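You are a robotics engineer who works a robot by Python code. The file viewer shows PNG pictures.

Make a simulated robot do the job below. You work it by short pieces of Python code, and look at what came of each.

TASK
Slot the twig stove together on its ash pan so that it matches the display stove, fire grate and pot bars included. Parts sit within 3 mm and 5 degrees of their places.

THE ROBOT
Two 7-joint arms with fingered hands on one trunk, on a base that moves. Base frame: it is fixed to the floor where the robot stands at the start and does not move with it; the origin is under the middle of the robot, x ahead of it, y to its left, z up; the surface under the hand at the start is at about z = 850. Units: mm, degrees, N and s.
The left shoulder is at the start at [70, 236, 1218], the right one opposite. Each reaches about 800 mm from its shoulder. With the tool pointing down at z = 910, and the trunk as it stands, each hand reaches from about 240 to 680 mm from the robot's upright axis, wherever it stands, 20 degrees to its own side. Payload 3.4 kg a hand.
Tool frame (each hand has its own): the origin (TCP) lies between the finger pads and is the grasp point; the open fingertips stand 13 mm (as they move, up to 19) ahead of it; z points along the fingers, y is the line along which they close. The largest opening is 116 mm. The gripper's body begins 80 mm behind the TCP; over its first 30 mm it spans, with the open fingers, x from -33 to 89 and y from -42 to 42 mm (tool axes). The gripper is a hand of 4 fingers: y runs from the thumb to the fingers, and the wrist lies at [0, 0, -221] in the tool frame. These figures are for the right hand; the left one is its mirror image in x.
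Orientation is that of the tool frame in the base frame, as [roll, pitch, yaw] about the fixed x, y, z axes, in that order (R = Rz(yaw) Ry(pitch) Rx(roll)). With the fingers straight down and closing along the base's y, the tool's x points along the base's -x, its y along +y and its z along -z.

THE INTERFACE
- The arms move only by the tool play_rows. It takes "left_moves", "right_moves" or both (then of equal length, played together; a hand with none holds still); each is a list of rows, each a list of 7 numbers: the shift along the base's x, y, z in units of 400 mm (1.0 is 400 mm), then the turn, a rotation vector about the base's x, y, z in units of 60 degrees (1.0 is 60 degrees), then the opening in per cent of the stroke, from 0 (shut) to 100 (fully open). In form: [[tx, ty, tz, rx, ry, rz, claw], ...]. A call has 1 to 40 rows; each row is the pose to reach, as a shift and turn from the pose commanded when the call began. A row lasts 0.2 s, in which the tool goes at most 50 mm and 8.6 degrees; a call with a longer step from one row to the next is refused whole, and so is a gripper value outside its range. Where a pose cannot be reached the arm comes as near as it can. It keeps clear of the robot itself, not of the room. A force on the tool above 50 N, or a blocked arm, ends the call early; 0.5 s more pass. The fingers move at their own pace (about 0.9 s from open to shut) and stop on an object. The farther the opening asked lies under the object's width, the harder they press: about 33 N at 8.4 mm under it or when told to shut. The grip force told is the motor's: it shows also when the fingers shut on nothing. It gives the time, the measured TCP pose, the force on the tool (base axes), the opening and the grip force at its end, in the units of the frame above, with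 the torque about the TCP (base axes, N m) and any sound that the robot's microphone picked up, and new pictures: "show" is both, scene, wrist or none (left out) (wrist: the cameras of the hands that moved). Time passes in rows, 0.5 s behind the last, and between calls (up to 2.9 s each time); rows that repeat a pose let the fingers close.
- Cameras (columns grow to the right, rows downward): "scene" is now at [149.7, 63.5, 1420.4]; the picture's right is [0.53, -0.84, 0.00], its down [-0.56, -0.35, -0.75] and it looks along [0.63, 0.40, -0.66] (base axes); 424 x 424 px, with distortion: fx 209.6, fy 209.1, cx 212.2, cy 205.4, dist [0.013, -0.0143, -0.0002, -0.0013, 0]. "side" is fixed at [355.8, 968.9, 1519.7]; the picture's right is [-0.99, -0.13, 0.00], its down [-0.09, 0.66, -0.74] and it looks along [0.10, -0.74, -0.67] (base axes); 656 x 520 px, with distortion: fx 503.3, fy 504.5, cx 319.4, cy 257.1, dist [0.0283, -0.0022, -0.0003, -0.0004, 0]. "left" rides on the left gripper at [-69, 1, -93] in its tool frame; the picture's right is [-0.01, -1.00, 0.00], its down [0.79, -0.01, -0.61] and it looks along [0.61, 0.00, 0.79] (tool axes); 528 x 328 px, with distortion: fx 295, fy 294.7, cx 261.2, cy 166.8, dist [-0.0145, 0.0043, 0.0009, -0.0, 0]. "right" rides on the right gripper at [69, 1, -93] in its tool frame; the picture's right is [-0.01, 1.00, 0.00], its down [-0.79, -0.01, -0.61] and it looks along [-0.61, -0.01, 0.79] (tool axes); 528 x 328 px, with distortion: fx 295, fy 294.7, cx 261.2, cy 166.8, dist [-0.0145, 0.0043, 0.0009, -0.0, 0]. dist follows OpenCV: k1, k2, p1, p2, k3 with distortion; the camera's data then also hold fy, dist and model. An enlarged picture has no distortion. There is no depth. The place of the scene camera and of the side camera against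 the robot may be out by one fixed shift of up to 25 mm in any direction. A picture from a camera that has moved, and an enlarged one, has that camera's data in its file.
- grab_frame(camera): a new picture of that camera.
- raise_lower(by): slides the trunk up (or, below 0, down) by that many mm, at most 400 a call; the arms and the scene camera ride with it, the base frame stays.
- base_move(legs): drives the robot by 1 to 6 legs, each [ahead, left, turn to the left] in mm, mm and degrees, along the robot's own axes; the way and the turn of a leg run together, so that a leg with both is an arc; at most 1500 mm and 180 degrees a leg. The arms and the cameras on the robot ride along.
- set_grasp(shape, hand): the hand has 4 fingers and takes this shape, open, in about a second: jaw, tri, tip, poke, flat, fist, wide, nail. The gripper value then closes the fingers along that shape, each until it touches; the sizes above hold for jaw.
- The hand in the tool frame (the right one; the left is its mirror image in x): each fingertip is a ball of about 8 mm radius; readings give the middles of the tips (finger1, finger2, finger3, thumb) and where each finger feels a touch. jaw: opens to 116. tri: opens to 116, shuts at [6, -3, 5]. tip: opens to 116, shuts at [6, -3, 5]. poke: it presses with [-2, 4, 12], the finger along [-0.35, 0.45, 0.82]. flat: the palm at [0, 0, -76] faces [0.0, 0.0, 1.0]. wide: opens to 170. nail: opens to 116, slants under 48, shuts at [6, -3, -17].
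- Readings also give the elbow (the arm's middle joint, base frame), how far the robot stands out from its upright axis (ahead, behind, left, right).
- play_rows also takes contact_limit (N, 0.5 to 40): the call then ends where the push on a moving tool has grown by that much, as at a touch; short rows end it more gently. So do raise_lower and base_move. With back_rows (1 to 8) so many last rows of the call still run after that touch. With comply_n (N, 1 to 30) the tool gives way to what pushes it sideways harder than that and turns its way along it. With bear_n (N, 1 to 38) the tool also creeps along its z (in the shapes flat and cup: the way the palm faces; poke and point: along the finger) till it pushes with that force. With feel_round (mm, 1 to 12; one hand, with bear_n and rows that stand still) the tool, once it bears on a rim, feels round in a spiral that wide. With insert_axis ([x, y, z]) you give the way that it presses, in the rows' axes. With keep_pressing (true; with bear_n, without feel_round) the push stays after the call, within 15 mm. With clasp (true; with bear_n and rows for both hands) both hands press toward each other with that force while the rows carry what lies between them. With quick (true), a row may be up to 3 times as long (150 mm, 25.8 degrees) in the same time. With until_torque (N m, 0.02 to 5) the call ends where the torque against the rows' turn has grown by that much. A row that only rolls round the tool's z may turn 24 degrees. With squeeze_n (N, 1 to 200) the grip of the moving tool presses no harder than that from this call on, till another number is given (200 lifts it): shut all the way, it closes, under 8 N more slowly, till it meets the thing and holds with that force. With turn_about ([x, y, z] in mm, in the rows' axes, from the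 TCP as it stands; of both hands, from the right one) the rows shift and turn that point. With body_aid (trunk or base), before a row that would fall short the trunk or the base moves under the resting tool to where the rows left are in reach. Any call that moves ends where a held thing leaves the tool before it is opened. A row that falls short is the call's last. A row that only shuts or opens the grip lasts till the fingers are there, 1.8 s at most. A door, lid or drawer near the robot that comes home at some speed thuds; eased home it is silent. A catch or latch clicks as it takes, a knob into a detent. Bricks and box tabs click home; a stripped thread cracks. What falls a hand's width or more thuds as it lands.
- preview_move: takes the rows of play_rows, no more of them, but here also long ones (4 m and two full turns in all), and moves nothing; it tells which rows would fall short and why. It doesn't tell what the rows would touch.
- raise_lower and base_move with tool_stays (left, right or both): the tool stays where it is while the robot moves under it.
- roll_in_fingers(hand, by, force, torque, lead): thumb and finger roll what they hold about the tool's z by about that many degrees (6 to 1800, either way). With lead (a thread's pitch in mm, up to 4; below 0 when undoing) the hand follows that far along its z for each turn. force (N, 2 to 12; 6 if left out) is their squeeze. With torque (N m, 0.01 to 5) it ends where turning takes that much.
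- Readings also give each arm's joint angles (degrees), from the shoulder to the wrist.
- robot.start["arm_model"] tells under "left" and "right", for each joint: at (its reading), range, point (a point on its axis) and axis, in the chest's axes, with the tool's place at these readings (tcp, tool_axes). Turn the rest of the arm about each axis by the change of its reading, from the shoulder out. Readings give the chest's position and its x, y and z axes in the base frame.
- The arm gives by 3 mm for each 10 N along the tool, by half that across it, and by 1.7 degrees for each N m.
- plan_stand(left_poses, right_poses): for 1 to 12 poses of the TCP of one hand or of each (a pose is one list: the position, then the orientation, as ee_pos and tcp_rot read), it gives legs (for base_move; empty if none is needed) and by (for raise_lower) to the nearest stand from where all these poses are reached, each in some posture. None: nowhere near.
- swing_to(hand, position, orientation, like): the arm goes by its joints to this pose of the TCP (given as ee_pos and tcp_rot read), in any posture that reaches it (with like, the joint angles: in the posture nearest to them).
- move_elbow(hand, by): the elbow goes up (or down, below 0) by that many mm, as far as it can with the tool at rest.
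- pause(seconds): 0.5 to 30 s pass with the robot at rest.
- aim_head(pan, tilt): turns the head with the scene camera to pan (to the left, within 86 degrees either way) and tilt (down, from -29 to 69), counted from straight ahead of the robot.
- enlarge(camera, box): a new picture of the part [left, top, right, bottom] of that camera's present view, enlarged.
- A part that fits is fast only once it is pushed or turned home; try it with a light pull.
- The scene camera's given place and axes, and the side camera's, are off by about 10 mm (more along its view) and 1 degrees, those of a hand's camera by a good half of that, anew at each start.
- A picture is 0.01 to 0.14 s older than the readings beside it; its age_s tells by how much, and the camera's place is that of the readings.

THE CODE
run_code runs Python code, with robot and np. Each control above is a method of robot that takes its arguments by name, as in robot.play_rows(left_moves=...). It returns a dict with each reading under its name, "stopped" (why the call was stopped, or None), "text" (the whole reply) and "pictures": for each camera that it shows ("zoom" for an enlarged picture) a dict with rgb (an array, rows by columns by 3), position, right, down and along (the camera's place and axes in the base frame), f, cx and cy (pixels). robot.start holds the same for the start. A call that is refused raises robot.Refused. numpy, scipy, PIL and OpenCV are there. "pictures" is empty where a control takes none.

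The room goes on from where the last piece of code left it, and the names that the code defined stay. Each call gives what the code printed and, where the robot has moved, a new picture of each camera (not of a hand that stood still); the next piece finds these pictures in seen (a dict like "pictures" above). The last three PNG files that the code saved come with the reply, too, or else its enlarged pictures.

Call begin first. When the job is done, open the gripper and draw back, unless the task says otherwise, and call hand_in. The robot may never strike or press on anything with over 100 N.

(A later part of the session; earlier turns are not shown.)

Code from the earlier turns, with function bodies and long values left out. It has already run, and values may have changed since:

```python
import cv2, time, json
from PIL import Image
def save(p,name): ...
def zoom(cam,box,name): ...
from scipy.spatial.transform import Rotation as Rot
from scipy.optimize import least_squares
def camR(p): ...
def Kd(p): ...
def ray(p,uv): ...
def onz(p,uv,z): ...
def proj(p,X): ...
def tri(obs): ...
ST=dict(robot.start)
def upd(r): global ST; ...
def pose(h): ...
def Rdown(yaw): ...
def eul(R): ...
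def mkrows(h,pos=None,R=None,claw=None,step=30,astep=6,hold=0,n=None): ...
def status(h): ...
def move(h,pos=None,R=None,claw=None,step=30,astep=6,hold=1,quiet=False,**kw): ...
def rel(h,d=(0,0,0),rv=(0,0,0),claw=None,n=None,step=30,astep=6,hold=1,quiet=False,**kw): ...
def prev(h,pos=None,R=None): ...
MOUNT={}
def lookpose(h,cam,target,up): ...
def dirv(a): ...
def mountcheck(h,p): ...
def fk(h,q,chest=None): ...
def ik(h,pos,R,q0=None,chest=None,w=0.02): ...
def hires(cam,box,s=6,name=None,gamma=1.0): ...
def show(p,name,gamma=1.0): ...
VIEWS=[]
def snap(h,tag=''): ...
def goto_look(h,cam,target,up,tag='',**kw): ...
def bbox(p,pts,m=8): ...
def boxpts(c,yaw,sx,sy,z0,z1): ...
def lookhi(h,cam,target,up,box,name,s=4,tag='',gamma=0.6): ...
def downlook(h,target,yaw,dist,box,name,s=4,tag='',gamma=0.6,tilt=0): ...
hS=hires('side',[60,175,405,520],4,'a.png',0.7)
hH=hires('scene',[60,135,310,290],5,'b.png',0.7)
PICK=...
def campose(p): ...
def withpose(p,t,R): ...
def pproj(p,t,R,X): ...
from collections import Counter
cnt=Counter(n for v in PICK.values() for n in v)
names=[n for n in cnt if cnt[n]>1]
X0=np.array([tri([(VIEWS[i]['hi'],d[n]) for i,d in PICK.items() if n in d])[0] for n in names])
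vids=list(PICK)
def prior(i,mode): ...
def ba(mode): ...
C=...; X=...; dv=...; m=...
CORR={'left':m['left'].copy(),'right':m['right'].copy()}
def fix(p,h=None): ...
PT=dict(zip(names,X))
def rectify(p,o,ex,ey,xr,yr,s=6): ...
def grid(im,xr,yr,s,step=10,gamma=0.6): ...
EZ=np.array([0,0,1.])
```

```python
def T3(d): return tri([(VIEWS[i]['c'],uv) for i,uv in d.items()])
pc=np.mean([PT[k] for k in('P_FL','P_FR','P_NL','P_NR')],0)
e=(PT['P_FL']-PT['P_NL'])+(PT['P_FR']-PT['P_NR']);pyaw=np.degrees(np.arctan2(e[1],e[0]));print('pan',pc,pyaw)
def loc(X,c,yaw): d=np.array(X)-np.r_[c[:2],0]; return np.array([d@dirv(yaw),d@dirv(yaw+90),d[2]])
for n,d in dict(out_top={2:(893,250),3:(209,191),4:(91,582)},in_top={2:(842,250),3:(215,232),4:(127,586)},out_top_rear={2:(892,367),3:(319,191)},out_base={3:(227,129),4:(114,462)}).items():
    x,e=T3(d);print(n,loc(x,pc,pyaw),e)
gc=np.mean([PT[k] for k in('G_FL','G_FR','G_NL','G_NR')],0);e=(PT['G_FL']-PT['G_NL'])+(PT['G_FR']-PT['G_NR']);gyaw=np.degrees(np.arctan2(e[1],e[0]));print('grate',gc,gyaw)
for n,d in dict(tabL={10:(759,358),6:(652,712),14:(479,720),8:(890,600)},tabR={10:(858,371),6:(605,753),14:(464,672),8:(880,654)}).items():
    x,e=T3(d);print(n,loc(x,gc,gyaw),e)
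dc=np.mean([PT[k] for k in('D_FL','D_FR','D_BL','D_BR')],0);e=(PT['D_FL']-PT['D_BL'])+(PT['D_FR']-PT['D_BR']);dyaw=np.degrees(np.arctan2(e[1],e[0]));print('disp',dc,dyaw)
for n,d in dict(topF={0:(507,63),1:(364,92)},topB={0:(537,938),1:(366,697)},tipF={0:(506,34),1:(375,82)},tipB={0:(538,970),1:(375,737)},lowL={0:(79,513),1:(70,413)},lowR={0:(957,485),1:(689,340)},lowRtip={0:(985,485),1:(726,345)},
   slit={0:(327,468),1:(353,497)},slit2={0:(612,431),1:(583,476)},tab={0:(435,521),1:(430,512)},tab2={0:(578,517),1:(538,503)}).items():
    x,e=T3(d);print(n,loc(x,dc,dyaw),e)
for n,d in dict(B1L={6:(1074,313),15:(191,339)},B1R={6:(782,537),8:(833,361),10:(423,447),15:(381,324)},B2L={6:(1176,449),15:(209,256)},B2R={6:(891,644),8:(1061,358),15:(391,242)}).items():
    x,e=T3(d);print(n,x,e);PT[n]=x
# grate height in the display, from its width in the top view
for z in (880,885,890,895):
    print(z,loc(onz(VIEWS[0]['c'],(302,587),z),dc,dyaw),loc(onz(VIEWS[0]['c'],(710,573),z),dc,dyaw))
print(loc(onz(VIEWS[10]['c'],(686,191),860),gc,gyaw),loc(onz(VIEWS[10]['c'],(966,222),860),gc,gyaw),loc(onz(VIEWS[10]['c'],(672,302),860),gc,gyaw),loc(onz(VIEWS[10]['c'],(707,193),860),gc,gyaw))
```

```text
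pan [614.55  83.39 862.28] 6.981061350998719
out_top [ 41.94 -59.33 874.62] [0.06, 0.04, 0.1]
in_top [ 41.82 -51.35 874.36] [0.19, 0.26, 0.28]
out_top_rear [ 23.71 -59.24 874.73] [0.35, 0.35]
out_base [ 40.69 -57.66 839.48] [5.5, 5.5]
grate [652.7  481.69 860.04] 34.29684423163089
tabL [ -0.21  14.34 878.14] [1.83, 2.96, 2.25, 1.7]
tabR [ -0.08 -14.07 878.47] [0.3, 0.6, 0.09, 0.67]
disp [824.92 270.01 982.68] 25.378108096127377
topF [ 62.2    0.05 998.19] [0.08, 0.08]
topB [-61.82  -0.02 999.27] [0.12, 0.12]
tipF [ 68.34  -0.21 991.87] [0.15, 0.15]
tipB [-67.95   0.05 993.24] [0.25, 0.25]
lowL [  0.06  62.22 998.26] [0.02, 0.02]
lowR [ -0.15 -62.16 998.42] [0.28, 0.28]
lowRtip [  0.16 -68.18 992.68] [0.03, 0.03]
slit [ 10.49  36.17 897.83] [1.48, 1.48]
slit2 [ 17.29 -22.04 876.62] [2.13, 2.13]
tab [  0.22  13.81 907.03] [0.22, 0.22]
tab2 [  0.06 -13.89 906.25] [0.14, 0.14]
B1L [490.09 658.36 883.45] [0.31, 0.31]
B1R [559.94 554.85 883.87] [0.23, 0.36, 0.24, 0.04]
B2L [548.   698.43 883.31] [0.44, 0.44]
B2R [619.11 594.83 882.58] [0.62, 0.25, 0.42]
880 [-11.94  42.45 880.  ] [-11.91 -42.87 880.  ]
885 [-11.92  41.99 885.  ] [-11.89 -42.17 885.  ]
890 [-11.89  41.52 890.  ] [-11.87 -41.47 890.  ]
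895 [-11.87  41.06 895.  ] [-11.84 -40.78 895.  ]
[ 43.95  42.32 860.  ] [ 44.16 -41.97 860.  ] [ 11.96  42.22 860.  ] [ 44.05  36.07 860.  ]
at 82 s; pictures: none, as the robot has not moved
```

```python
from scipy.ndimage import map_coordinates
def circ(cx,cz,r,n=12): return [(cx+r*np.cos(-2*np.pi*k/n),cz+r*np.sin(-2*np.pi*k/n)) for k in range(n)]
def rect(x0,x1,z0,z1): return [(x0,z0),(x0,z1),(x1,z1),(x1,z0)]  # clockwise = hole
class Slab:  # polygon in (x,z), extruded in y by +-t/2, placed by R,t in the part frame
    def __init__(s,outer,holes=(),t=2.,R=None,o=(0,0,0)):
        s.polys=[np.array(outer,float)]+[np.array(h,float) for h in holes];s.t=t
        s.R=np.eye(3) if R is None else np.array(R,float);s.o=np.array(o,float)
        s.mn=s.polys[0].min(0)-2;sz=((s.polys[0].max(0)+2-s.mn)*8).astype(int)
        m=np.zeros((sz[1],sz[0]),np.uint8);cv2.fillPoly(m,[np.round((s.polys[0]-s.mn)*8).astype(np.int32)],1)
        for h in s.polys[1:]: cv2.fillPoly(m,[np.round((h-s.mn)*8).astype(np.int32)],0)
        s.mask=cv2.erode(m,np.ones((4,4),np.uint8))
    def samples(s,cam,step):
        c=s.R.T@(cam-s.o);P=[];T=[];sg=1 if c[1]>0 else -1;inside=abs(c[1])<s.t/2
        for poly in s.polys:
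            n=len(poly);vis=[]
            for i in range(n):
                a,b=poly[i],poly[(i+1)%n];d=b-a;L=np.linalg.norm(d);d=d/L;nr=np.array([d[1],-d[0]])
                v=(np.array([c[0],c[2]])-a)@nr>0;vis.append(v)
                k=max(1,int(L/step));u=(np.arange(k)+.5)/k
                for y in ([sg,-sg] if v else ([] if inside else [sg])):
                    q=a+np.outer(u*L,d);P.append(np.c_[q[:,0],np.full(k,y*s.t/2),q[:,1]]);T.append(np.tile([d[0],0,d[1]],(k,1)))
            if n!=12:
                for i in range(n):
                    if vis[i]!=vis[i-1]: P.append([[poly[i][0],0,poly[i][1]]]);T.append([[0,1,0]])
        return np.vstack(P)@s.R.T+s.o,np.vstack(T)@s.R.T
    def blocks(s,cam,X):
        c=s.R.T@(cam-s.o);Y=(X-s.o)@s.R;out=np.zeros(len(X),bool);D=Y-c;L=np.linalg.norm(D,axis=1)
        for y in(-s.t*.42,0,s.t*.42):
            with np.errstate(all='ignore'): l=(y-c[1])/D[:,1]
            ok=np.isfinite(l)&(l>0)&((1-l)*L>0.6);l=np.where(ok,l,0)
            q=np.round(((c+D*l[:,None])[:,[0,2]]-s.mn)*8).astype(int)
            ok&=(q[:,0]>=0)&(q[:,1]>=0)&(q[:,0]<s.mask.shape[1])&(q[:,1]<s.mask.shape[0])
            out[ok]|=s.mask[q[ok,1],q[ok,0]]>0
        return out
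RXY=np.array([[1,0,0],[0,0,1],[0,-1,0]]).T  # slab x->x, slab z->y, slab y->-z
RXY=np.array([[1,0,0],[0,0,1],[0,-1,0]],float)
RYZ=np.array([[0,-1,0],[1,0,0],[0,0,1]],float) # slab x->y, slab y->-x
def wall(kind):
    w=1.45;notch=[(4.4,130),(w,126),(w,120),(-w,120),(-w,126),(-4.4,130)]
    up=[circ(x,105,4) for x in(-36,-18,18,36)];lo=[circ(x,15,4.5) for x in(-36,-12,12,36)]
    if kind=='side':
        sl=lambda c:[(c+4.4,130),(c+w,122.5),(c+w,65),(c-w,65),(c-w,122.5),(c-4.4,130)]
        o=[(-64,0),(64,0),(68,4),(68,130)]+sl(55)+notch+sl(-55)+[(-68,130),(-68,4)];hs=up+lo;lz=30
    else:
        sl=lambda c:[(c-4.4,0),(c-w,7.5),(c-w,65.5),(c+w,65.5),(c+w,7.5),(c+4.4,0)]
        o=[(-64,0)]+sl(-55)+sl(55)+[(64,0),(68,4),(68,130)]+notch+[(-68,130),(-68,4)];hs=lo+(up if kind=='back' else [rect(-32,32,50,102)]);lz=36
    return [Slab(o,hs),Slab([(-40,1),(40,1),(40,9),(-40,9)],R=RXY,o=(0,0,lz))]   # ledge on local +y
def bar(kind):
    w=1.45
    if kind=='low': o=[(-68,0),(68,0),(68,20),(62,26),(4.4,26),(w,22),(w,13),(-w,13),(-w,22),(-4.4,26),(-62,26),(-68,20)]
    else: o=[(-68,0),(-4.4,0),(-w,4),(-w,13),(w,13),(w,4),(4.4,0),(68,0),(68,20),(62,26),(-62,26),(-68,20)]
    return [Slab(o)]
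def ccw(x0,x1,z0,z1): return [(x0,z0),(x1,z0),(x1,z1),(x0,z1)]
# grate: origin under the middle, x along the tab, y along the slits
grate=[Slab(ccw(-52.8,52.8,-52.8,52.8),[rect(x-3,x+3,a,b) for x in np.arange(-3,4)*13.05 for a,b in((12,44),(-44,-12))],R=RXY,o=(0,0,1)),Slab(ccw(-15,15,2,24),t=3)]
pan=[Slab(ccw(-71,71,-71,71),[rect(-69,69,-69,69)],t=12.3,R=RXY,o=(0,0,6.15))]
for cx in(-33,33):
    for cy in(-55,55):
        pan+=[Slab([(cy+1.3,2),(cy+4.3,2),(cy+4.3,24.5),(cy+1.3,17)],t=18,R=RYZ,o=(cx,0,0)),Slab([(cy-4.3,2),(cy-1.3,2),(cy-1.3,17),(cy-4.3,24.5)],t=18,R=RYZ,o=(cx,0,0))]
MODEL=dict(W1=wall('side'),W4=wall('side'),W2=wall('door'),W3=wall('back'),B1=bar('up'),B2=bar('low'),G=grate,P=pan)
def Rz(a): return Rot.from_euler('z',a,degrees=True)
POSE={}
for w in('W1','W2','W3','W4'):
    c=(PT[w+'_L']+PT[w+'_R'])/2;POSE[w]=(np.r_[c[:2],858.3],Rz(124.4))
for w in('B1','B2'):
    c=(PT[w+'L']+PT[w+'R'])/2;POSE[w]=(np.r_[c[:2],858.0],Rz(124.4))
POSE['G']=(np.r_[gc[:2],858.],Rz(124.3));POSE['P']=(np.r_[pc[:2],850.],Rz(pyaw))
def visible(p,name,poses,step=1.5,camT=None):
    t,R=poses[name];cam=np.array(p['position'] if camT is None else camT);cl=R.inv().apply(cam-t)
    PTs=[s.samples(cl,step) for s in MODEL[name]];Pl=np.vstack([a for a,b in PTs]);Tl=np.vstack([b for a,b in PTs])
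    X=R.apply(Pl)+t;ok=((X-cam)@p['along'])>20
    for n,(t2,R2) in poses.items():
        c2=R2.inv().apply(cam-t2);X2=R2.inv().apply(X-t2)
        for s in MODEL[n]: ok&=~s.blocks(c2,X2)
    return Pl[ok],Tl[ok]
def overlay(p,names,name=None,poses=None,crop=None,gamma=0.6,scale=1,step=1.5):
    poses=poses or POSE;im=(255*(p['rgb']/255.)**gamma).astype(np.uint8)
    if scale!=1: im=cv2.resize(im,None,fx=scale,fy=scale,interpolation=cv2.INTER_CUBIC if scale>1 else cv2.INTER_AREA)
    im=im.copy();al=[]
    for k,n in enumerate(names):
        Pl,_=visible(p,n,poses,step)
        if not len(Pl): continue
        uv=(pproj(p,*campose(p),poses[n][1].apply(Pl)+poses[n][0])+.5)*scale-.5;al.append(uv)
        for u,v in uv:
            if 0<=u<im.shape[1] and 0<=v<im.shape[0]: cv2.circle(im,(int(round(u*8)),int(round(v*8))),7,[(255,0,0),(0,255,0),(0,80,255),(255,0,255)][k%4],-1,cv2.LINE_AA,3)
    if crop is True:
        al=np.vstack(al);crop=[max(0,int(al[:,0].min())-25),max(0,int(al[:,1].min())-25),int(al[:,0].max())+25,int(al[:,1].max())+25]
    if crop: im=im[crop[1]:crop[3],crop[0]:crop[2]]
    if name: Image.fromarray(im).save(name)
    return im
def prep(p):
    if 'gx' not in p:
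        im=cv2.GaussianBlur((p['rgb'].astype(np.float32)/255)**0.6*255,(0,0),0.9)
        p['gx']=cv2.Sobel(im,cv2.CV_32F,1,0)/8;p['gy']=cv2.Sobel(im,cv2.CV_32F,0,1)/8
        f=im;teal=((f[...,1]>f[...,0]*1.12)&(f[...,2]>f[...,0]*1.05)).astype(np.uint8)
        teal=cv2.morphologyEx(teal,cv2.MORPH_OPEN,np.ones((7,7),np.uint8))
        p['bad']=cv2.dilate(teal|(p['rgb'].max(2)==0).astype(np.uint8),np.ones((9,9),np.uint8))>0
def match(p,cp,X,T,rad):
    prep(p);uv=pproj(p,*cp,X);d=pproj(p,*cp,X+T*.1)-uv;dl=np.linalg.norm(d,axis=1);d=d/np.maximum(dl,1e-9)[:,None];nr=np.c_[-d[:,1],d[:,0]]
    H,W=p['rgb'].shape[:2];ok=(uv[:,0]>4)&(uv[:,1]>4)&(uv[:,0]<W-5)&(uv[:,1]<H-5)&(dl>0.05)
    ok[ok]&=~p['bad'][uv[ok,1].astype(int),uv[ok,0].astype(int)]
    if 'excl' in p: ok[ok]&=~p['excl'][uv[ok,1].astype(int),uv[ok,0].astype(int)]
    ss=np.arange(-rad-1,rad+1.01,.5);g=0
    for tt in(-1.5,0,1.5):
        Q=(uv[:,None,:]+nr[:,None,:]*ss[None,:,None]+d[:,None,:]*tt).astype(np.float32)
        g=g+cv2.remap(p['gx'],Q[...,0],Q[...,1],cv2.INTER_LINEAR)*nr[:,0,None,None]+cv2.remap(p['gy'],Q[...,0],Q[...,1],cv2.INTER_LINEAR)*nr[:,1,None,None]
    g=np.linalg.norm(g/3,axis=2);pk=np.zeros_like(g,bool);pk[:,1:-1]=(g[:,1:-1]>=g[:,:-2])&(g[:,1:-1]>g[:,2:])
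    sc=np.where(pk&(g>2.5),np.minimum(g,14)*np.exp(-.5*(ss/(rad*.7))**2),0);j=sc.argmax(1);i=np.arange(len(X));ok&=sc[i,j]>0;j=j.clip(1,len(ss)-2)
    a,b,c=g[i,j-1],g[i,j],g[i,j+1];den=a-2*b+c;off=ss[j]+.5*np.where(np.abs(den)>1e-6,.5*(a-c)/np.where(np.abs(den)>1e-6,den,1),0).clip(-1,1)
    return ok,uv+nr*off[:,None],nr,np.minimum(b/10,1)
def fit(pics,free,fixed=(),poses=None,rads=(12,8,6,4,3,2.5),sig=None,camsig=(.3,.06),verbose=True,step=1.5):
    poses=dict(poses or POSE);init=dict(poses);free=list(free);allp=free+list(fixed);sig=sig or {}
    cams0=[campose(p) for p in pics];x=np.zeros(6*(len(free)+len(pics)))
    ctr={n:np.array([0,0,65. if n[0]=='W' else 10]) for n in free}
    def un(x):
        ps=dict(init)
        for k,n in enumerate(free):
            t,R=init[n];R2=R*Rot.from_rotvec(x[6*k+3:6*k+6],degrees=True);ps[n]=(t+R.apply(ctr[n]+x[6*k:6*k+3])-R2.apply(ctr[n]),R2)
        o=6*len(free);cs=[(t+x[o+6*k:o+6*k+3],Rot.from_rotvec(x[o+6*k+3:o+6*k+6],degrees=True)*R) for k,(t,R) in enumerate(cams0)]
        return ps,cs
    pw=np.concatenate([1/np.array(sig.get(n,[5,5,5,4,4,4]),float) for n in free]+[1/np.array([camsig[0]]*3+[camsig[1]]*3)*(6 if p.get('cam')=='side' else 1) for p in pics])
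    for rad in rads:
        ps,cs=un(x);Ms=[]
        for k,p in enumerate(pics):
            for n in allp:
                Pl,Tl=visible(p,n,ps,step,cs[k][0])
                if len(Pl)<3: continue
                ok,tg,nr,w=match(p,cs[k],ps[n][1].apply(Pl)+ps[n][0],ps[n][1].apply(Tl),rad)
                if ok.sum()>3: Ms.append((k,n,Pl[ok],tg[ok],nr[ok],w[ok]))
        def res(x):
            ps,cs=un(x);return [((pproj(pics[k],*cs[k],ps[n][1].apply(Pl)+ps[n][0])-tg)*nr).sum(1) for k,n,Pl,tg,nr,w in Ms]
        W0=np.concatenate([m[5] for m in Ms])
        for it in range(3):
            r0=np.concatenate(res(x));J=np.stack([(np.concatenate(res(x+1e-3*e))-r0)/1e-3 for e in np.eye(len(x))],1)
            w=W0/(1+(r0/max(rad/3,.8))**2)/9
            x=x-np.linalg.solve(J.T@(J*w[:,None])+np.diag(pw**2),J.T@(w*r0)+pw**2*x)
    ps,cs=un(x);rs=res(x);cov=np.linalg.inv(J.T@(J*w[:,None])+np.diag(pw**2))
    if verbose:
        print(' | '.join('%s%d:%s n%d %.2f'%(pics[m[0]].get('cam','?')[0],m[0],m[1],len(r),np.median(abs(r))) for m,r in zip(Ms,rs)))
        for k,n in enumerate(free): print(n,ps[n][0],'ypr',ps[n][1].as_euler('ZYX',degrees=True),'d',x[6*k:6*k+6],'sd',np.sqrt(np.diag(cov))[6*k:6*k+6])
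    return ps,[withpose(p,*c) for p,c in zip(pics,cs)]
pics=[VIEWS[i]['c'] for i in(6,7,8,9,10,14,15)]
t=time.time()
ps,pp_=fit(pics,['W1','W2','W3','W4','B1','B2','G'],rads=(14,12,10,8,6,4,3,2.5),step=2);print(time.time()-t)
POSE.update(ps)
overlay(pp_[1],['W1','W2','W3','W4','B1','B2','G'],'a.png',crop=[150,270,1400,890],step=2.5);
ps,pq=fit([VIEWS[i]['c'] for i in(2,3,4,12,13,14,15)],['P'],rads=(5,4,3,2.5),sig={'P':[2,2,1,.05,.05,2]});POSE.update(ps)
overlay(pq[4],['P'],'b.png',crop=True,step=2.5);
```

```text
l0:W1 n643 0.38 | l0:W2 n855 0.22 | l0:W3 n316 0.35 | l0:W4 n680 0.39 | l0:B1 n224 0.16 | l0:B2 n233 0.21 | l0:G n1081 0.25 | l1:W1 n577 0.49 | l1:W2 n862 0.39 | l1:W3 n783 0.36 | l1:W4 n737 0.54 | l1:B1 n34 0.14 | l1:B2 n240 0.28 | l1:G n513 0.43 | l2:W1 n598 0.18 | l2:W2 n734 0.41 | l2:W3 n416 0.29 | l2:W4 n384 0.26 | l2:B1 n171 0.12 | l2:B2 n164 0.31 | l2:G n1155 0.13 | l3:W1 n622 0.15 | l3:W2 n760 0.38 | l3:W3 n657 0.22 | l3:W4 n533 0.26 | l3:B1 n171 0.20 | l3:B2 n140 0.37 | l3:G n1174 0.18 | l4:W1 n55 0.32 | l4:W2 n752 0.26 | l4:W3 n186 0.47 | l4:W4 n392 0.66 | l4:B1 n191 0.37 | l4:B2 n197 0.52 | l4:G n1140 0.49 | s5:W1 n615 0.36 | s5:W2 n735 0.20 | s5:W3 n646 0.50 | s5:W4 n624 0.30 | s5:B1 n242 0.31 | s5:B2 n222 0.46 | s5:G n1068 0.16 | s6:W1 n781 0.36 | s6:W2 n949 0.32 | s6:W3 n811 0.44 | s6:W4 n805 0.56 | s6:B1 n235 0.38 | s6:B2 n246 0.42 | s6:G n869 0.37
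W1 [476.3  367.72 858.84] ypr [124.41  -0.08  -1.66] d [ 0.2  -1.94  0.51 -1.66 -0.08  0.01] sd [0.15 0.13 0.16 0.04 0.07 0.03]
W2 [546.63 415.63 858.78] ypr [124.4   -0.01   1.09] d [ 0.22  0.95  0.47  1.09 -0.01  0.  ] sd [0.14 0.12 0.15 0.03 0.05 0.03]
W3 [380.05 507.98 858.82] ypr [124.44  -0.06   1.12] d [ 0.2   0.9   0.51  1.12 -0.06  0.04] sd [0.14 0.12 0.15 0.03 0.05 0.03]
W4 [450.47 556.16 858.76] ypr [124.43  -0.04  -1.63] d [ 0.42 -2.38  0.43 -1.63 -0.05  0.03] sd [0.13 0.12 0.16 0.04 0.05 0.03]
B1 [524.94 607.05 858.28] ypr [124.34   0.15   0.13] d [ 0.44 -0.21  0.28  0.13  0.15 -0.06] sd [0.19 0.13 0.23 0.21 0.21 0.06]
B2 [582.94 646.78 858.46] ypr [124.33   0.04  -0.1 ] d [ 0.47  0.44  0.46 -0.1   0.04 -0.07] sd [0.17 0.13 0.22 0.2  0.15 0.07]
G [653.03 482.13 858.62] ypr [124.35   0.01  -0.03] d [ 0.18 -0.51  0.62 -0.03  0.01  0.05] sd [0.16 0.13 0.18 0.08 0.07 0.05]
23.56701159477234
r0:P n1273 0.55 | r1:P n1111 0.65 | r2:P n1300 0.68 | l3:P n1292 0.43 | l4:P n1294 0.51 | s5:P n1234 0.55 | s6:P n1377 0.37
P [614.53  83.74 850.74] ypr [ 6.93 -0.04 -0.03] d [ 0.01  0.35  0.74 -0.03 -0.04 -0.05] sd [0.13 0.16 0.14 0.03 0.03 0.03]
at 82 s; pictures: a.png, b.png
```

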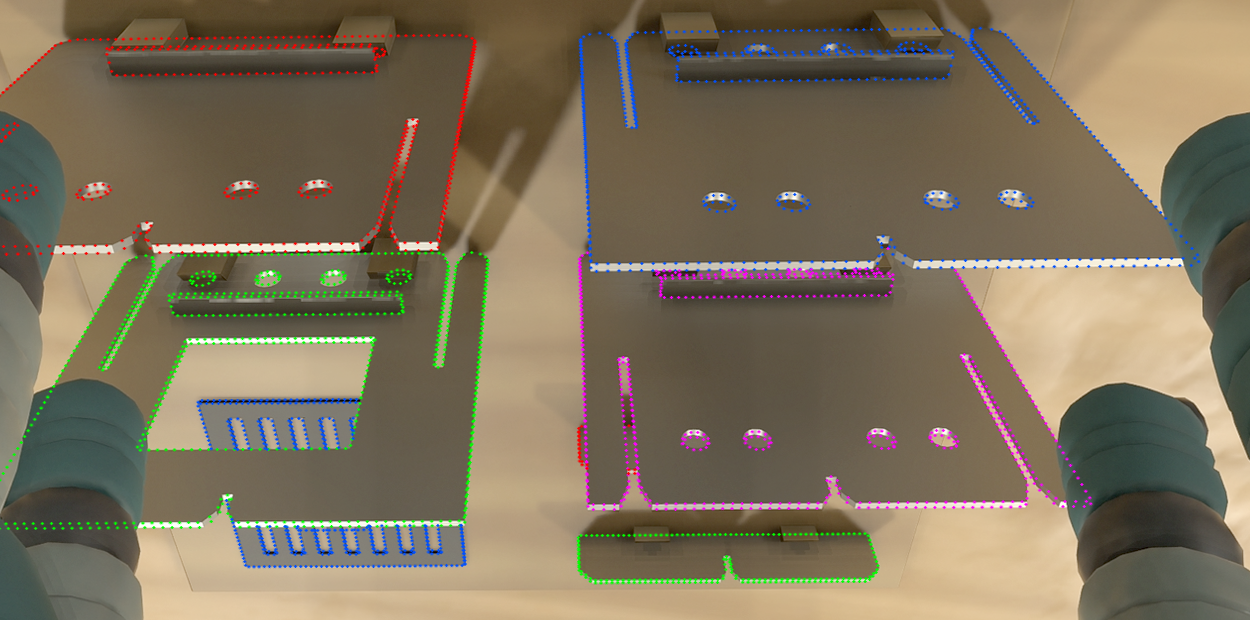

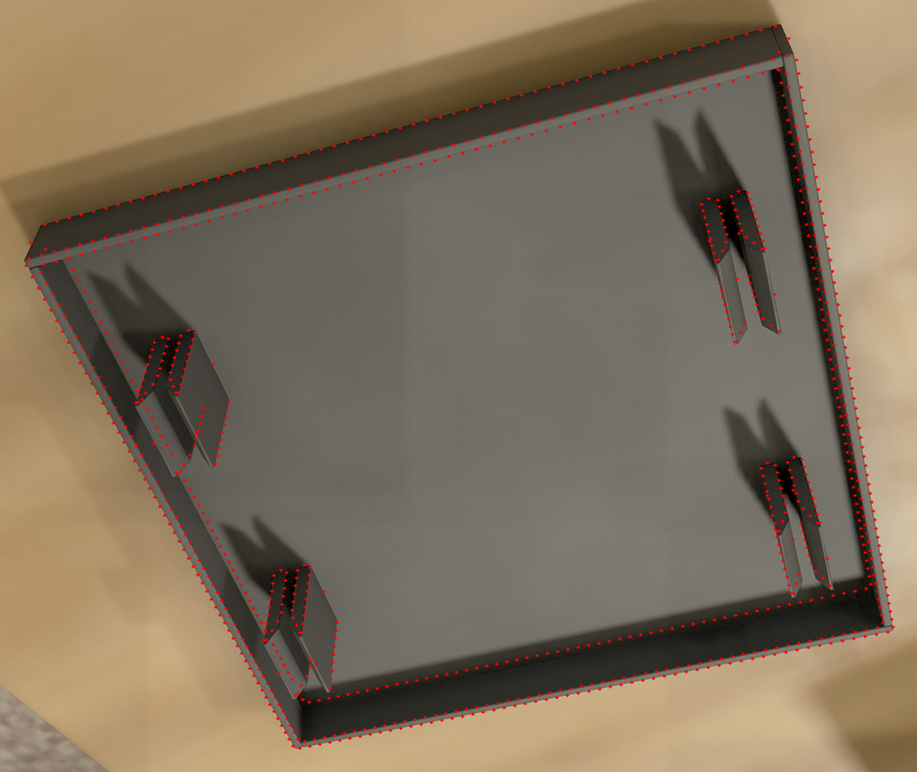

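```python
pan[0]=Slab(ccw(-70.9,70.9,-70.9,70.9),[rect(-69,69,-69,69)],t=11.8,R=RXY,o=(0,0,5.9))
pan.append(Slab(ccw(-69,69,-69,69),t=1.9,R=RXY,o=(0,0,1.0)))
r=upd(robot.base_move(legs=[[25,-35,0],[0,0,-8]])); print(r['robot x, y, heading'],r['chest position'],r['chest axes'],r['stopped'])
r=upd(robot.pause(seconds=2)); print(r['robot x, y, heading'],r['chest position'],r['chest axes']);status('left');status('right')
def panpt(x,y,z): return POSE['P'][0]+Rz(POSE['P'][1].as_euler('ZYX',degrees=True)[0]).apply([x,y,z])
tests={'W1':([473,365,980],124.4),'W4':([447,553,980],124.4),'W3':([382,509,980],124.4),'W3up':([382,509,1130],124.4),'W2':([548,417,980],124.4),'G':([653,482,880],124.4),'B2':([583,647,880],124.4),
 'L':(panpt(0,55,125),187),'R':(panpt(0,-55,125),7),'Rup':(panpt(0,-55,270),7),'door':(panpt(55,0,125),97),'doorup':(panpt(55,0,270),97),'back':(panpt(-55,0,125),-83),'backup':(panpt(-55,0,270),-83),'Gin':(panpt(0,0,55),97)}
for n,(p_,y_) in tests.items():
    q0=np.array(ST['left_joint angles']);q0[6]=np.clip(y_-75,-165,165)
    q,e=ik('left',np.array(p_,float),Rdown(y_),q0); print(n,q,round(e,1))
```

```text
[175.8, 35.0, 15.1] [219.2, 48.1, 1301.1] [[0.9648, 0.2608, -0.0353], [-0.2609, 0.9654, -0.0002], [0.034, 0.0094, 0.9994]] None
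[175.8, 35.0, 15.1] [219.4, 47.6, 1301.1] [[0.9648, 0.2608, -0.0353], [-0.2609, 0.9654, 0.0002], [0.0341, 0.009, 0.9994]]
left pos [490.4, 406.1, 1179.6] rot [179.7, -0.2, -64.9] F [-0.6, 0.4, -0.5] T [0.0, -0.05, 0.01] open 115.7 grip 0.1 stopped None
right pos [625.0, -216.2, 1147.8] rot [179.7, 0.0, -102.6] F [0.1, -0.8, 0.1] T [0.02, -0.04, -0.01] open 115.7 grip 0.0 stopped None
W1 [ 100.06   72.52 -118.32  134.92 -103.01   73.75   82.92] 0.0
W4 [ 106.19   95.91 -119.93  115.82  -98.22   76.51   40.52] 0.0
W3 [ 103.46  111.6  -118.67  132.96 -105.38   79.93   43.06] 0.0
W3up [119.06 111.06 -99.15 134.66 -85.09 108.25  44.47] 0.0
W2 [  99.98   65.23 -115.67  114.87  -94.66   71.89   68.89] 0.0
G [  83.09   42.94 -112.45   69.53  -85.92   61.06   46.09] 0.0
B2 [  79.82   54.73 -111.2    53.99  -76.39   60.92   16.29] 0.0
L [  92.32   13.75 -106.6    97.44  -91.76   73.48  165.76] 0.0
R [  91.47   -8.49 -106.42   77.75  -86.85   73.82  -12.28] 0.0
Rup [110.87  -6.56 -99.5   79.97 -69.21  82.22 -14.59] 0.0
door [  91.41   -1.87 -106.72   73.13  -85.48   73.77   66.29] 0.0
doorup [ 108.53   -0.01 -100.64   75.44  -71.11   84.19   64.81] 0.0
back [  91.15    5.6  -105.6   101.6   -93.99   74.7   -91.49] 0.0
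backup [114.28   7.25 -99.46 103.66 -69.59  78.89 -95.56] 0.0
Gin [  82.38    0.89 -109.15   82.48  -97.41   69.72   76.4 ] 0.0
at 86 s; pictures: scene, right, left, side
```

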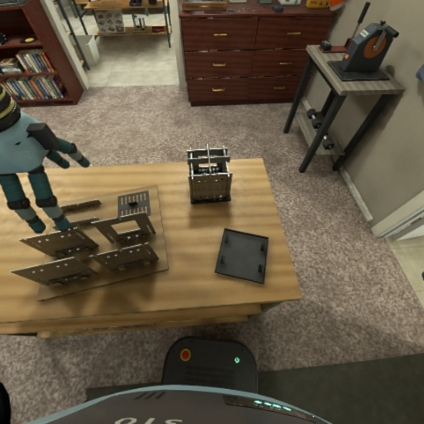

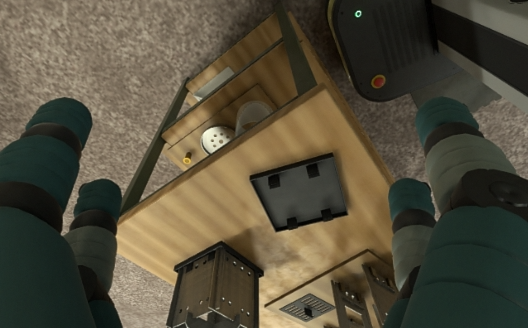

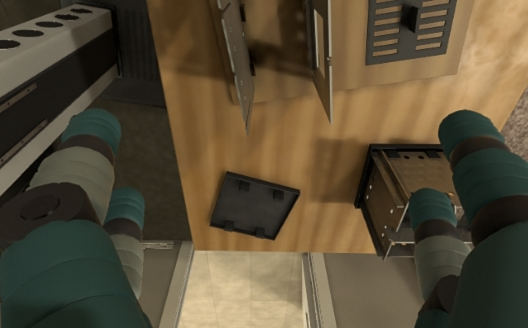

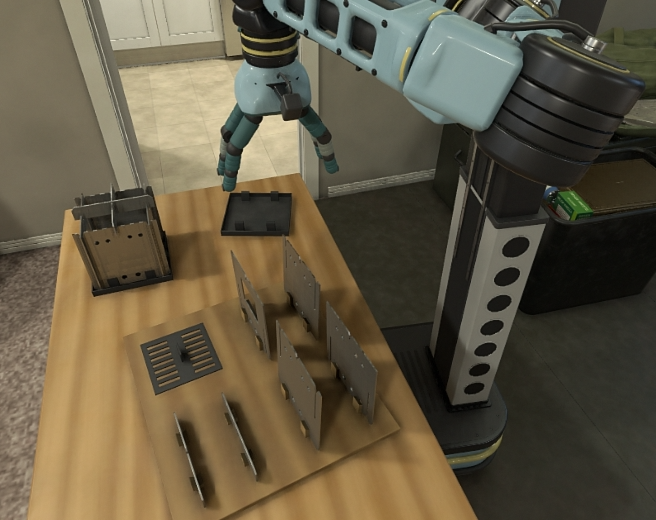

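```python
NOM={'left':(np.array([-68.3,0.65,-92.5]),MOUNT['left'][1]*Rot.identity()),'right':(np.array([68.6,0.8,-92.4]),MOUNT['right'][1]*Rot.identity())}
for h in('left','right'):
    Rs=[v['ee'][1].inv()*campose(v['p'])[1] for v in VIEWS if v['h']==h]
    NOM[h]=(NOM[h][0],Rot.concatenate(Rs).mean()); print(NOM[h][1].as_matrix().T.round(4).tolist())
def tool_from_cam(h,p,raw=True):
    t,R=campose(p)
    if not raw:
        c=CORR[h];R=R*Rot.from_rotvec(c[3:],degrees=True).inv();t=t-R.apply(c[:3])
    Rt=R*NOM[h][1].inv();return t-Rt.apply(NOM[h][0]),Rt
def shot(cam,pts,s=4,m=6):
    p=robot.grab_frame(camera=cam)['pictures'][cam];q=fix(p,cam);pts=np.array(pts);pts=pts[((pts-q['position'])@q['along'])>15]
    Xc=(pts-q['position'])@camR(q).T;uv=np.c_[p['f']*Xc[:,0]/Xc[:,2]+p['cx'],p['f']*Xc[:,1]/Xc[:,2]+p['cy']]
    hi=hires(cam,[uv[:,0].min()-m,uv[:,1].min()-m,uv[:,0].max()+m,uv[:,1].max()+m],s);return fix(hi)
def partpts(n,ps=None):
    t,R=ps or POSE[n];b={'W':(68,9,130),'B':(68,2,26),'G':(53,53,24),'P':(71,71,25)}[n[0]]
    return np.array([t+R.apply([a*b[0],c*b[1],z]) for a in(-1,0,1) for c in(-1,1) for z in(0,b[2])])
move('left',[447,553,1100],Rdown(124.4),claw=0,hold=6)
print(ST['left_fingertips'],ST['left_joint angles'])
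pl=fix(hires('left',[170,60,360,260],3));show(pl,'a.png',0.7)
t0,R0=pose('left');print(tool_from_cam('left',pl,False)[0])
for tip in ST['left_fingertips']: print(pproj(pl,*campose(pl),t0+R0.apply(tip)))
ps_=shot('side',[t0+[a,b,c] for a in(-50,50) for b in(-50,50) for c in(-20,130)],3);show(ps_,'b.png',0.7)
ph=shot('scene',[t0+[a,b,c] for a in(-50,50) for b in(-50,50) for c in(-20,130)],3);show(ph,'c.png',0.7)
```

```text
[[-0.0086, -1.0, -0.0007], [0.795, -0.0064, -0.6066], [0.6066, -0.0057, 0.795]]
[[-0.0086, 1.0, 0.0005], [-0.7949, -0.0066, -0.6068], [-0.6067, -0.0056, 0.7949]]
left pos [446.9, 551.9, 1099.6] rot [179.9, -0.2, -55.4] F [1.4, -0.1, 0.6] T [0.03, 0.03, -0.01] open 12.3 grip 0.1 stopped None
[[-17.9, 19.9, 5.1], [19.2, 18.8, 4.9], [19.0, -18.8, 5.8], [-19.2, -11.3, 4.6]] [112.9, 98.3, -105.0, 119.1, -89.6, 96.4, 40.7]
[ 448.91  552.76 1099.86]
[[151.61 215.93]]
[[178.44 436.62]]
[[433.88 432.82]]
[[409.74 210.29]]
at 90 s; pictures: scene, left, side, a.png, b.png, c.png
```

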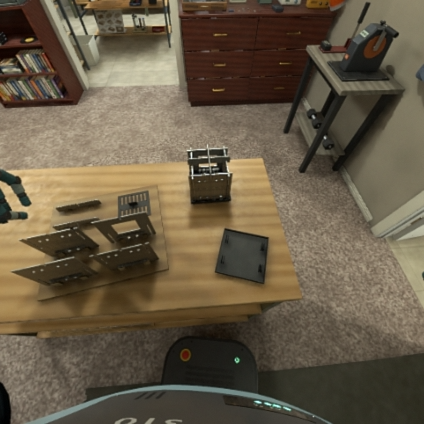

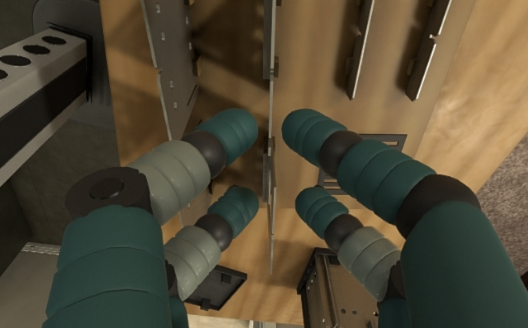

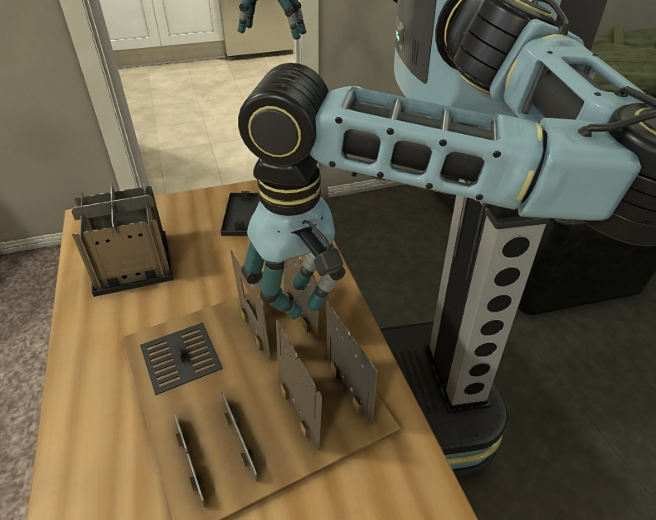

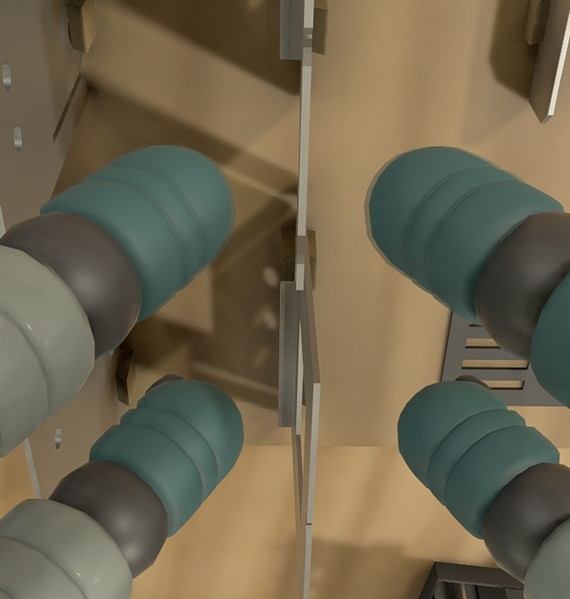

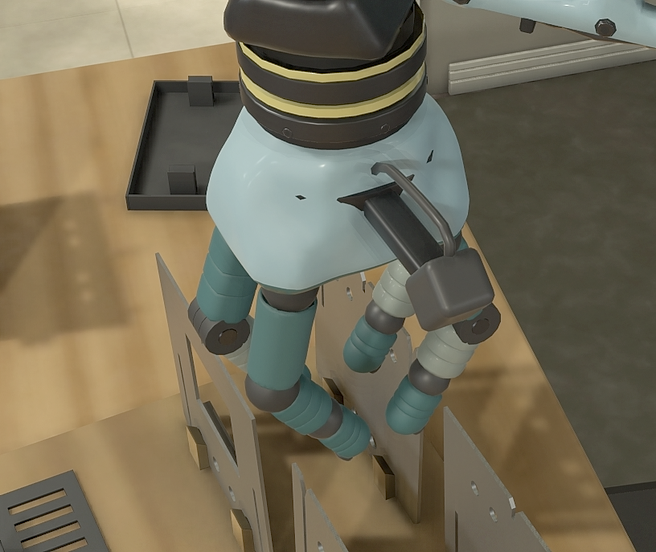

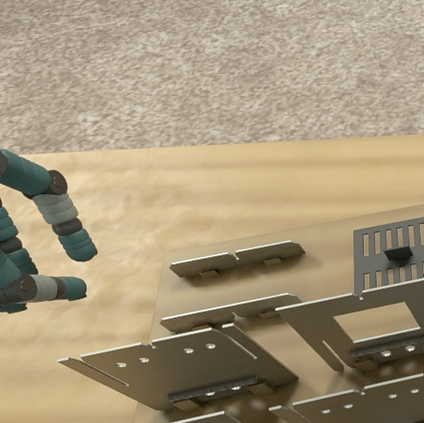

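```python
rel('left',claw=0,hold=4); print(ST['left_fingertips'])
pl=fix(hires('left',[170,0,420,260],3));show(pl,'a.png',0.7)
t0,R0=pose('left');print(tool_from_cam('left',pl,False)[0])
for tip in ST['left_fingertips']: print(pproj(pl,*campose(pl),t0+R0.apply(tip)))
ps,pq=fit([pl],[],['W4','W2','B1','B2','W3'],camsig=(2,.3),rads=(8,6,4,3,2.5)) if False else (None,None)
overlay(pl,['W4','W2','B1','B2'],'a.png',step=3);
```

```text
left pos [447.4, 552.0, 1099.8] rot [179.9, -0.2, -55.3] F [0.2, 0.8, 0.9] T [0.0, 0.02, 0.0] open 0.0 grip 32.8 stopped None
[[-18.8, 6.6, 5.8], [19.6, 3.4, 3.9], [18.2, -4.8, 3.7], [-19.1, -2.6, 2.9]]
[ 449.44  552.86 1100.07]
[[260.81 387.49]]
[[283.41 622.81]]
[[339.74 617.21]]
[[337.45 397.82]]
at 91 s; pictures: scene, left, side, a.png
```

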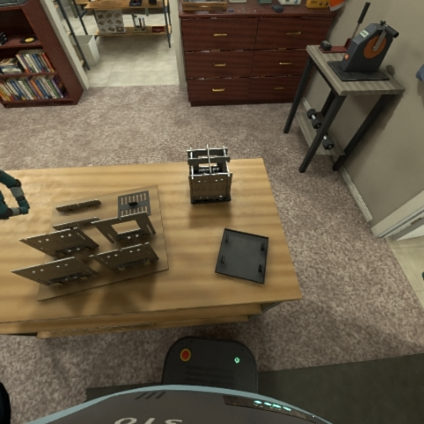

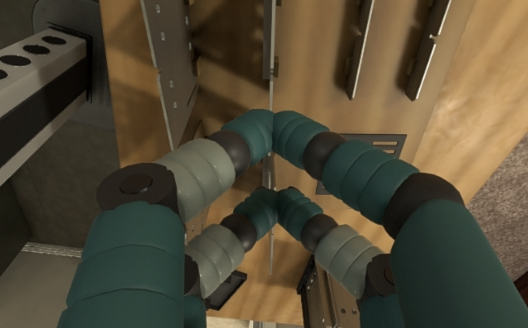

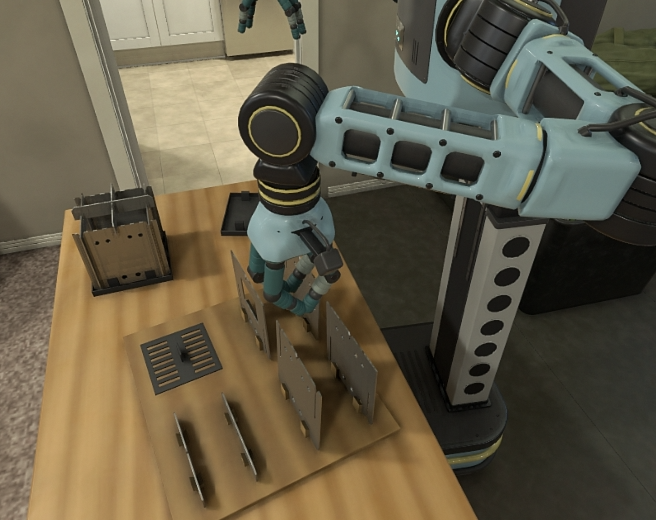

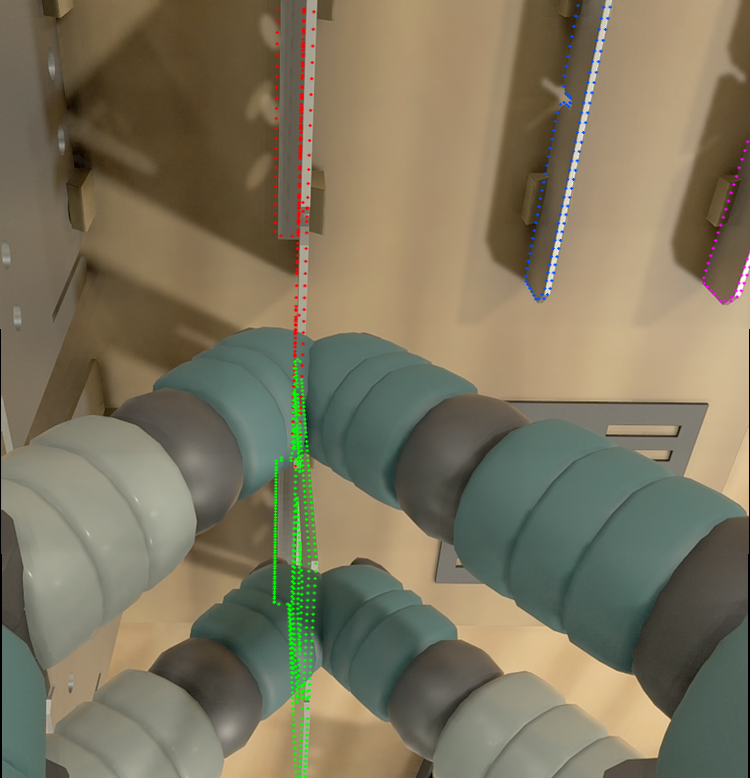

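```python
FLIP=Rot.from_euler('y',180,degrees=True)
def best(h):
    p=robot.grab_frame(camera=h)['pictures'][h];t,R=tool_from_cam(h,p);te,Re=pose(h)
    return .75*t+.25*te,Rot.concatenate([R,Re]).mean(weights=[.75,.25])
def goto(h,pos,R,iters=2,tol=.4,atol=.12,quiet=False,**kw):
    pos=np.array(pos,float)
    for i in range(iters):
        t,Rc=best(h);d=pos-t;rv=(R*Rc.inv()).as_rotvec(degrees=True)
        if np.linalg.norm(d)<tol and np.linalg.norm(rv)<atol: break
        kw.setdefault('hold',2)
        r=rel(h,d,rv,quiet=True,**kw)
        if r['stopped']: print('STOPPED',r['stopped']);break
    t,Rc=best(h)
    if not quiet: print('err',pos-t,(R*Rc.inv()).as_rotvec(degrees=True));status(h)
def grasp_pose(n,z,flip=False,x=0):
    t,R=POSE[n];return t+R.apply([x,0,z]),R*(Rz(180) if flip else Rot.identity())*FLIP
rel('left',claw=32,hold=3)
gp,gR=grasp_pose('W4',122)
goto('left',gp+gR.apply([0,0,-35]),gR)
goto('left',gp,gR,step=10,contact_limit=4)
print(ST['left_fingertips'])
pl=shot('left',partpts('W4'),2.5);overlay(pl,['W4'],'a.png',step=3);
```

```text
left pos [447.4, 552.0, 1099.8] rot [179.9, -0.2, -55.3] F [0.1, 0.1, 0.3] T [-0.01, 0.01, 0.0] open 37.5 grip 0.1 stopped None
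err [-0.01 -1.69  0.95] [-0.03 -0.21 -0.16]
left pos [447.2, 555.5, 1014.8] rot [-178.5, 0.2, -55.4] F [0.1, -0.4, -0.7] T [0.02, 0.01, 0.03] open 37.5 grip 0.0 stopped None
err [-0.06 -0.49 -0.89] [0.   0.19 0.39]
left pos [448.4, 554.6, 980.0] rot [-178.2, -0.1, -56.0] F [0.4, -0.2, 0.4] T [-0.02, 0.01, -0.02] open 37.5 grip 0.0 stopped None
[[-19.1, 26.7, 5.7], [18.4, 26.2, 4.8], [18.8, -27.1, 4.6], [-18.6, -25.9, 3.7]]
at 99 s; pictures: scene, left, side, a.png
```

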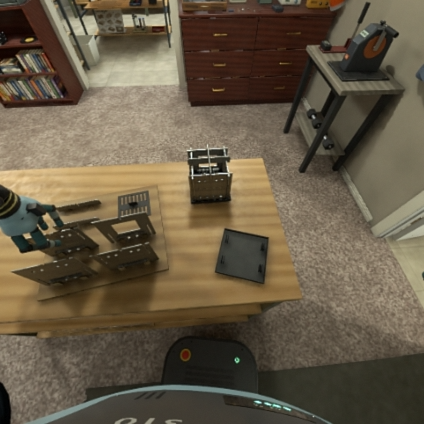

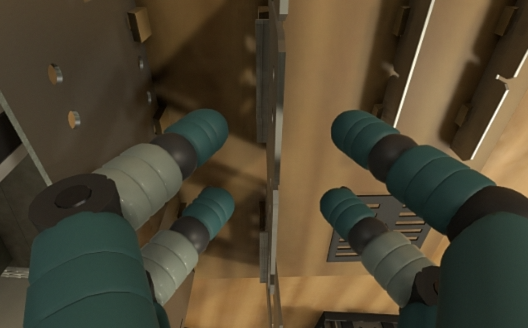

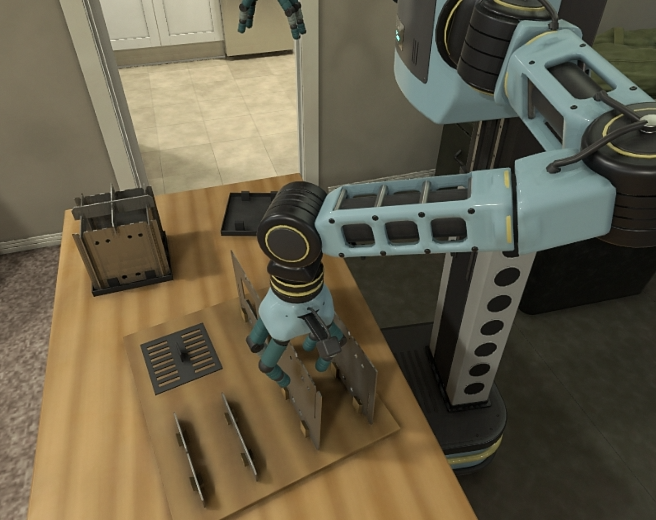

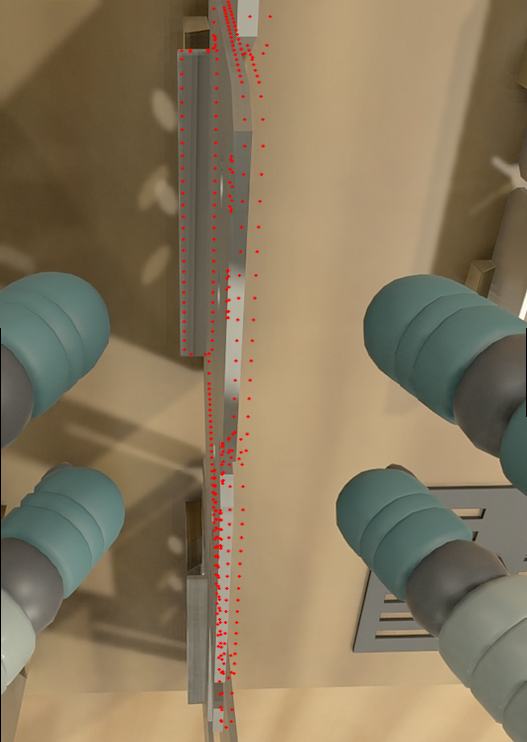

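```python
def fitcam(p,fixed,rads=(14,10,8,6,4,3,2.5),camsig=(1.,.2),poses=None):
    poses=poses or POSE;t,R=campose(p);x=np.zeros(6);pw=1/np.array([camsig[0]]*3+[camsig[1]]*3)
    un=lambda x:(t+x[:3],Rot.from_rotvec(x[3:],degrees=True)*R)
    XT=[]
    for n in fixed:
        Pl,Tl=visible(p,n,poses,1.5)
        if len(Pl): XT.append((poses[n][1].apply(Pl)+poses[n][0],poses[n][1].apply(Tl)))
    X=np.vstack([a for a,b in XT]);T=np.vstack([b for a,b in XT])
    for rad in rads:
        ok,tg,nr,w0=match(p,un(x),X,T,rad);res=lambda x:((pproj(p,*un(x),X[ok])-tg[ok])*nr[ok]).sum(1)
        for it in range(3):
            r0=res(x);J=np.stack([(res(x+1e-3*e)-r0)/1e-3 for e in np.eye(6)],1);w=w0[ok]/(1+(r0/max(rad/3,.8))**2)/9
            x=x-np.linalg.solve(J.T@(J*w[:,None])+np.diag(pw**2),J.T@(w*r0)+pw**2*x)
    print('fitcam',p.get('cam'),x,'n',ok.sum(),'med %.2f'%np.median(abs(res(x))))
    return withpose(p,*un(x))
pl=fix(hires('left',[0,0,528,328],2.2))
pl2=fitcam(pl,['W3','B1','B2','G','W4','W2'])
overlay(pl2,['W4','W3','B1','B2','G','W2'],'a.png',step=3);
tt,RT=tool_from_cam('left',pl2,False);print('tool in grasp frame',gR.inv().apply(tt-gp),(gR.inv()*RT).as_rotvec(degrees=True))
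```

```text
fitcam left [-0.76 -1.25 -2.26  0.29 -0.51  0.3 ] n 2211 med 0.85
tool in grasp frame [ 0.11 -0.06  0.69] [0.74 0.14 0.08]
at 99 s; pictures: a.png
```

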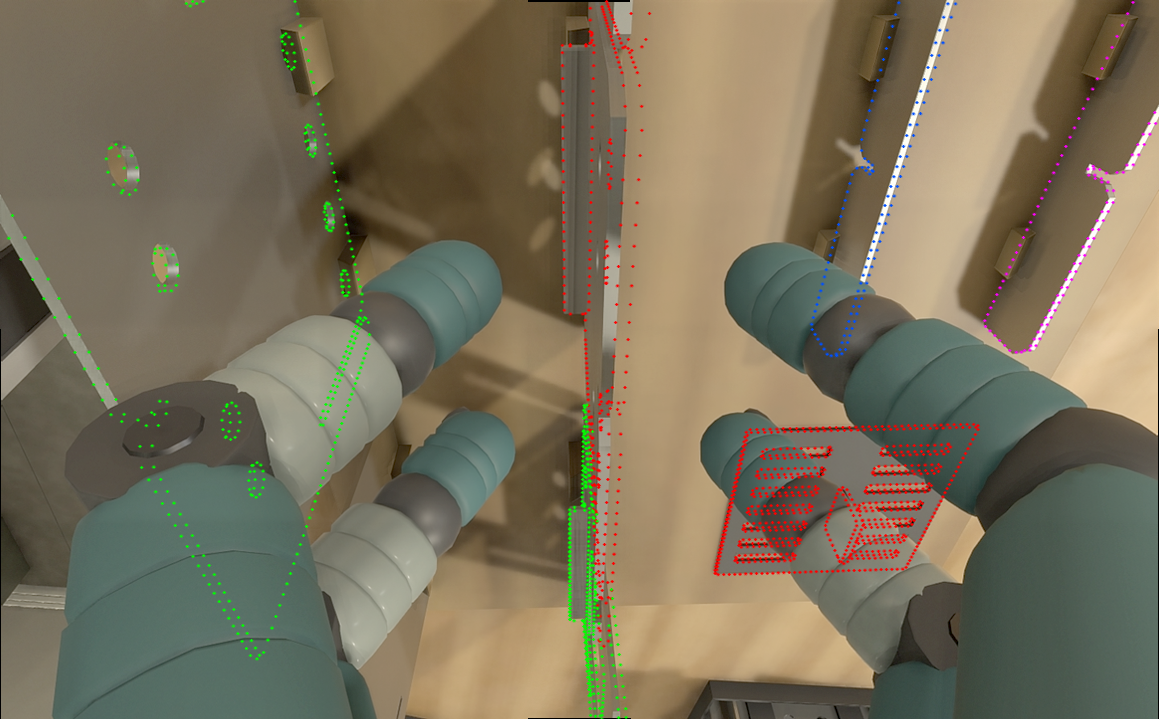

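```python
rel('left',claw=10,hold=2)
rel('left',claw=0,hold=8); print(ST['left_fingertips']); print(ST['text'])
```

```text
left pos [448.6, 554.8, 980.0] rot [-178.1, -0.1, -56.0] F [0.5, -0.5, -0.9] T [0.02, -0.02, -0.02] open 11.5 grip 0.1 stopped None
left pos [447.7, 556.5, 981.1] rot [-178.2, -0.1, -56.1] F [-0.4, 0.2, -1.0] T [0.01, 0.04, -0.03] open 0.8 grip 32.7 stopped None
[[-18.5, 5.3, 3.4], [18.6, 4.7, 3.6], [18.9, -6.4, 4.2], [-19.3, -4.8, 2.2]]
clock: 103.3
left_ee_pos: [447.7, 556.5, 981.1]
left_tcp_rot: [-178.2, -0.1, -56.1]
left_wrist_force: [-0.4, 0.2, -1.0]
left_mean force: [0.11, 0.14, 0.05]
left_torque: [0.01, 0.04, -0.03]
left_opening: 0.8
left_grip_force: 32.7
left_shape: jaw
left_fingertips: [[-18.5, 5.3, 3.4], [18.6, 4.7, 3.6], [18.9, -6.4, 4.2], [-19.3, -4.8, 2.2]]
left_touch: [[-19.5, 0.5, 4.6], [19.1, 1.4, 4.5], [19.1, -1.0, 3.8], [-19.5, -1.1, 2.4]]
left_joint angles: [97.8, 96.6, -113.6, 117.3, -100.1, 73.1, 41.3]
left_elbow: [106.0, 544.0, 1285.9]
right_ee_pos: [624.5, -216.2, 1148.6]
right_tcp_rot: [179.4, 0.2, -102.5]
right_wrist_force: [0.3, -0.7, 0.4]
right_mean force: [0.0, -0.01, 0.18]
right_torque: [-0.02, -0.03, 0.02]
right_opening: 115.7
right_grip_force: 0.0
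right_shape: jaw
right_fingertips: [[18.4, 65.8, 5.0], [-18.8, 66.3, 4.8], [-18.9, -65.8, 5.5], [18.8, -65.9, 4.7]]
right_joint angles: [65.3, 98.7, -50.0, 130.9, -77.5, 97.7, 62.1]
right_elbow: [365.1, -439.9, 1320.5]
left joints allow a turn about the tool's z of: [210.0, -130.0]
trunk travel left (down, up): [-804.0, 136.0]
robot x, y, heading: [175.8, 35.0, 15.1]
stands out: [453.0, 262.0, 573.0, 577.0]
chest position: [219.1, 48.4, 1301.1]
chest axes: [[0.9648, 0.2608, -0.0352], [-0.2609, 0.9654, -0.0004], [0.0339, 0.0096, 0.9994]]
head pan, tilt: [5.0, 54.9]
at 103 s; pictures: scene, left, side
```

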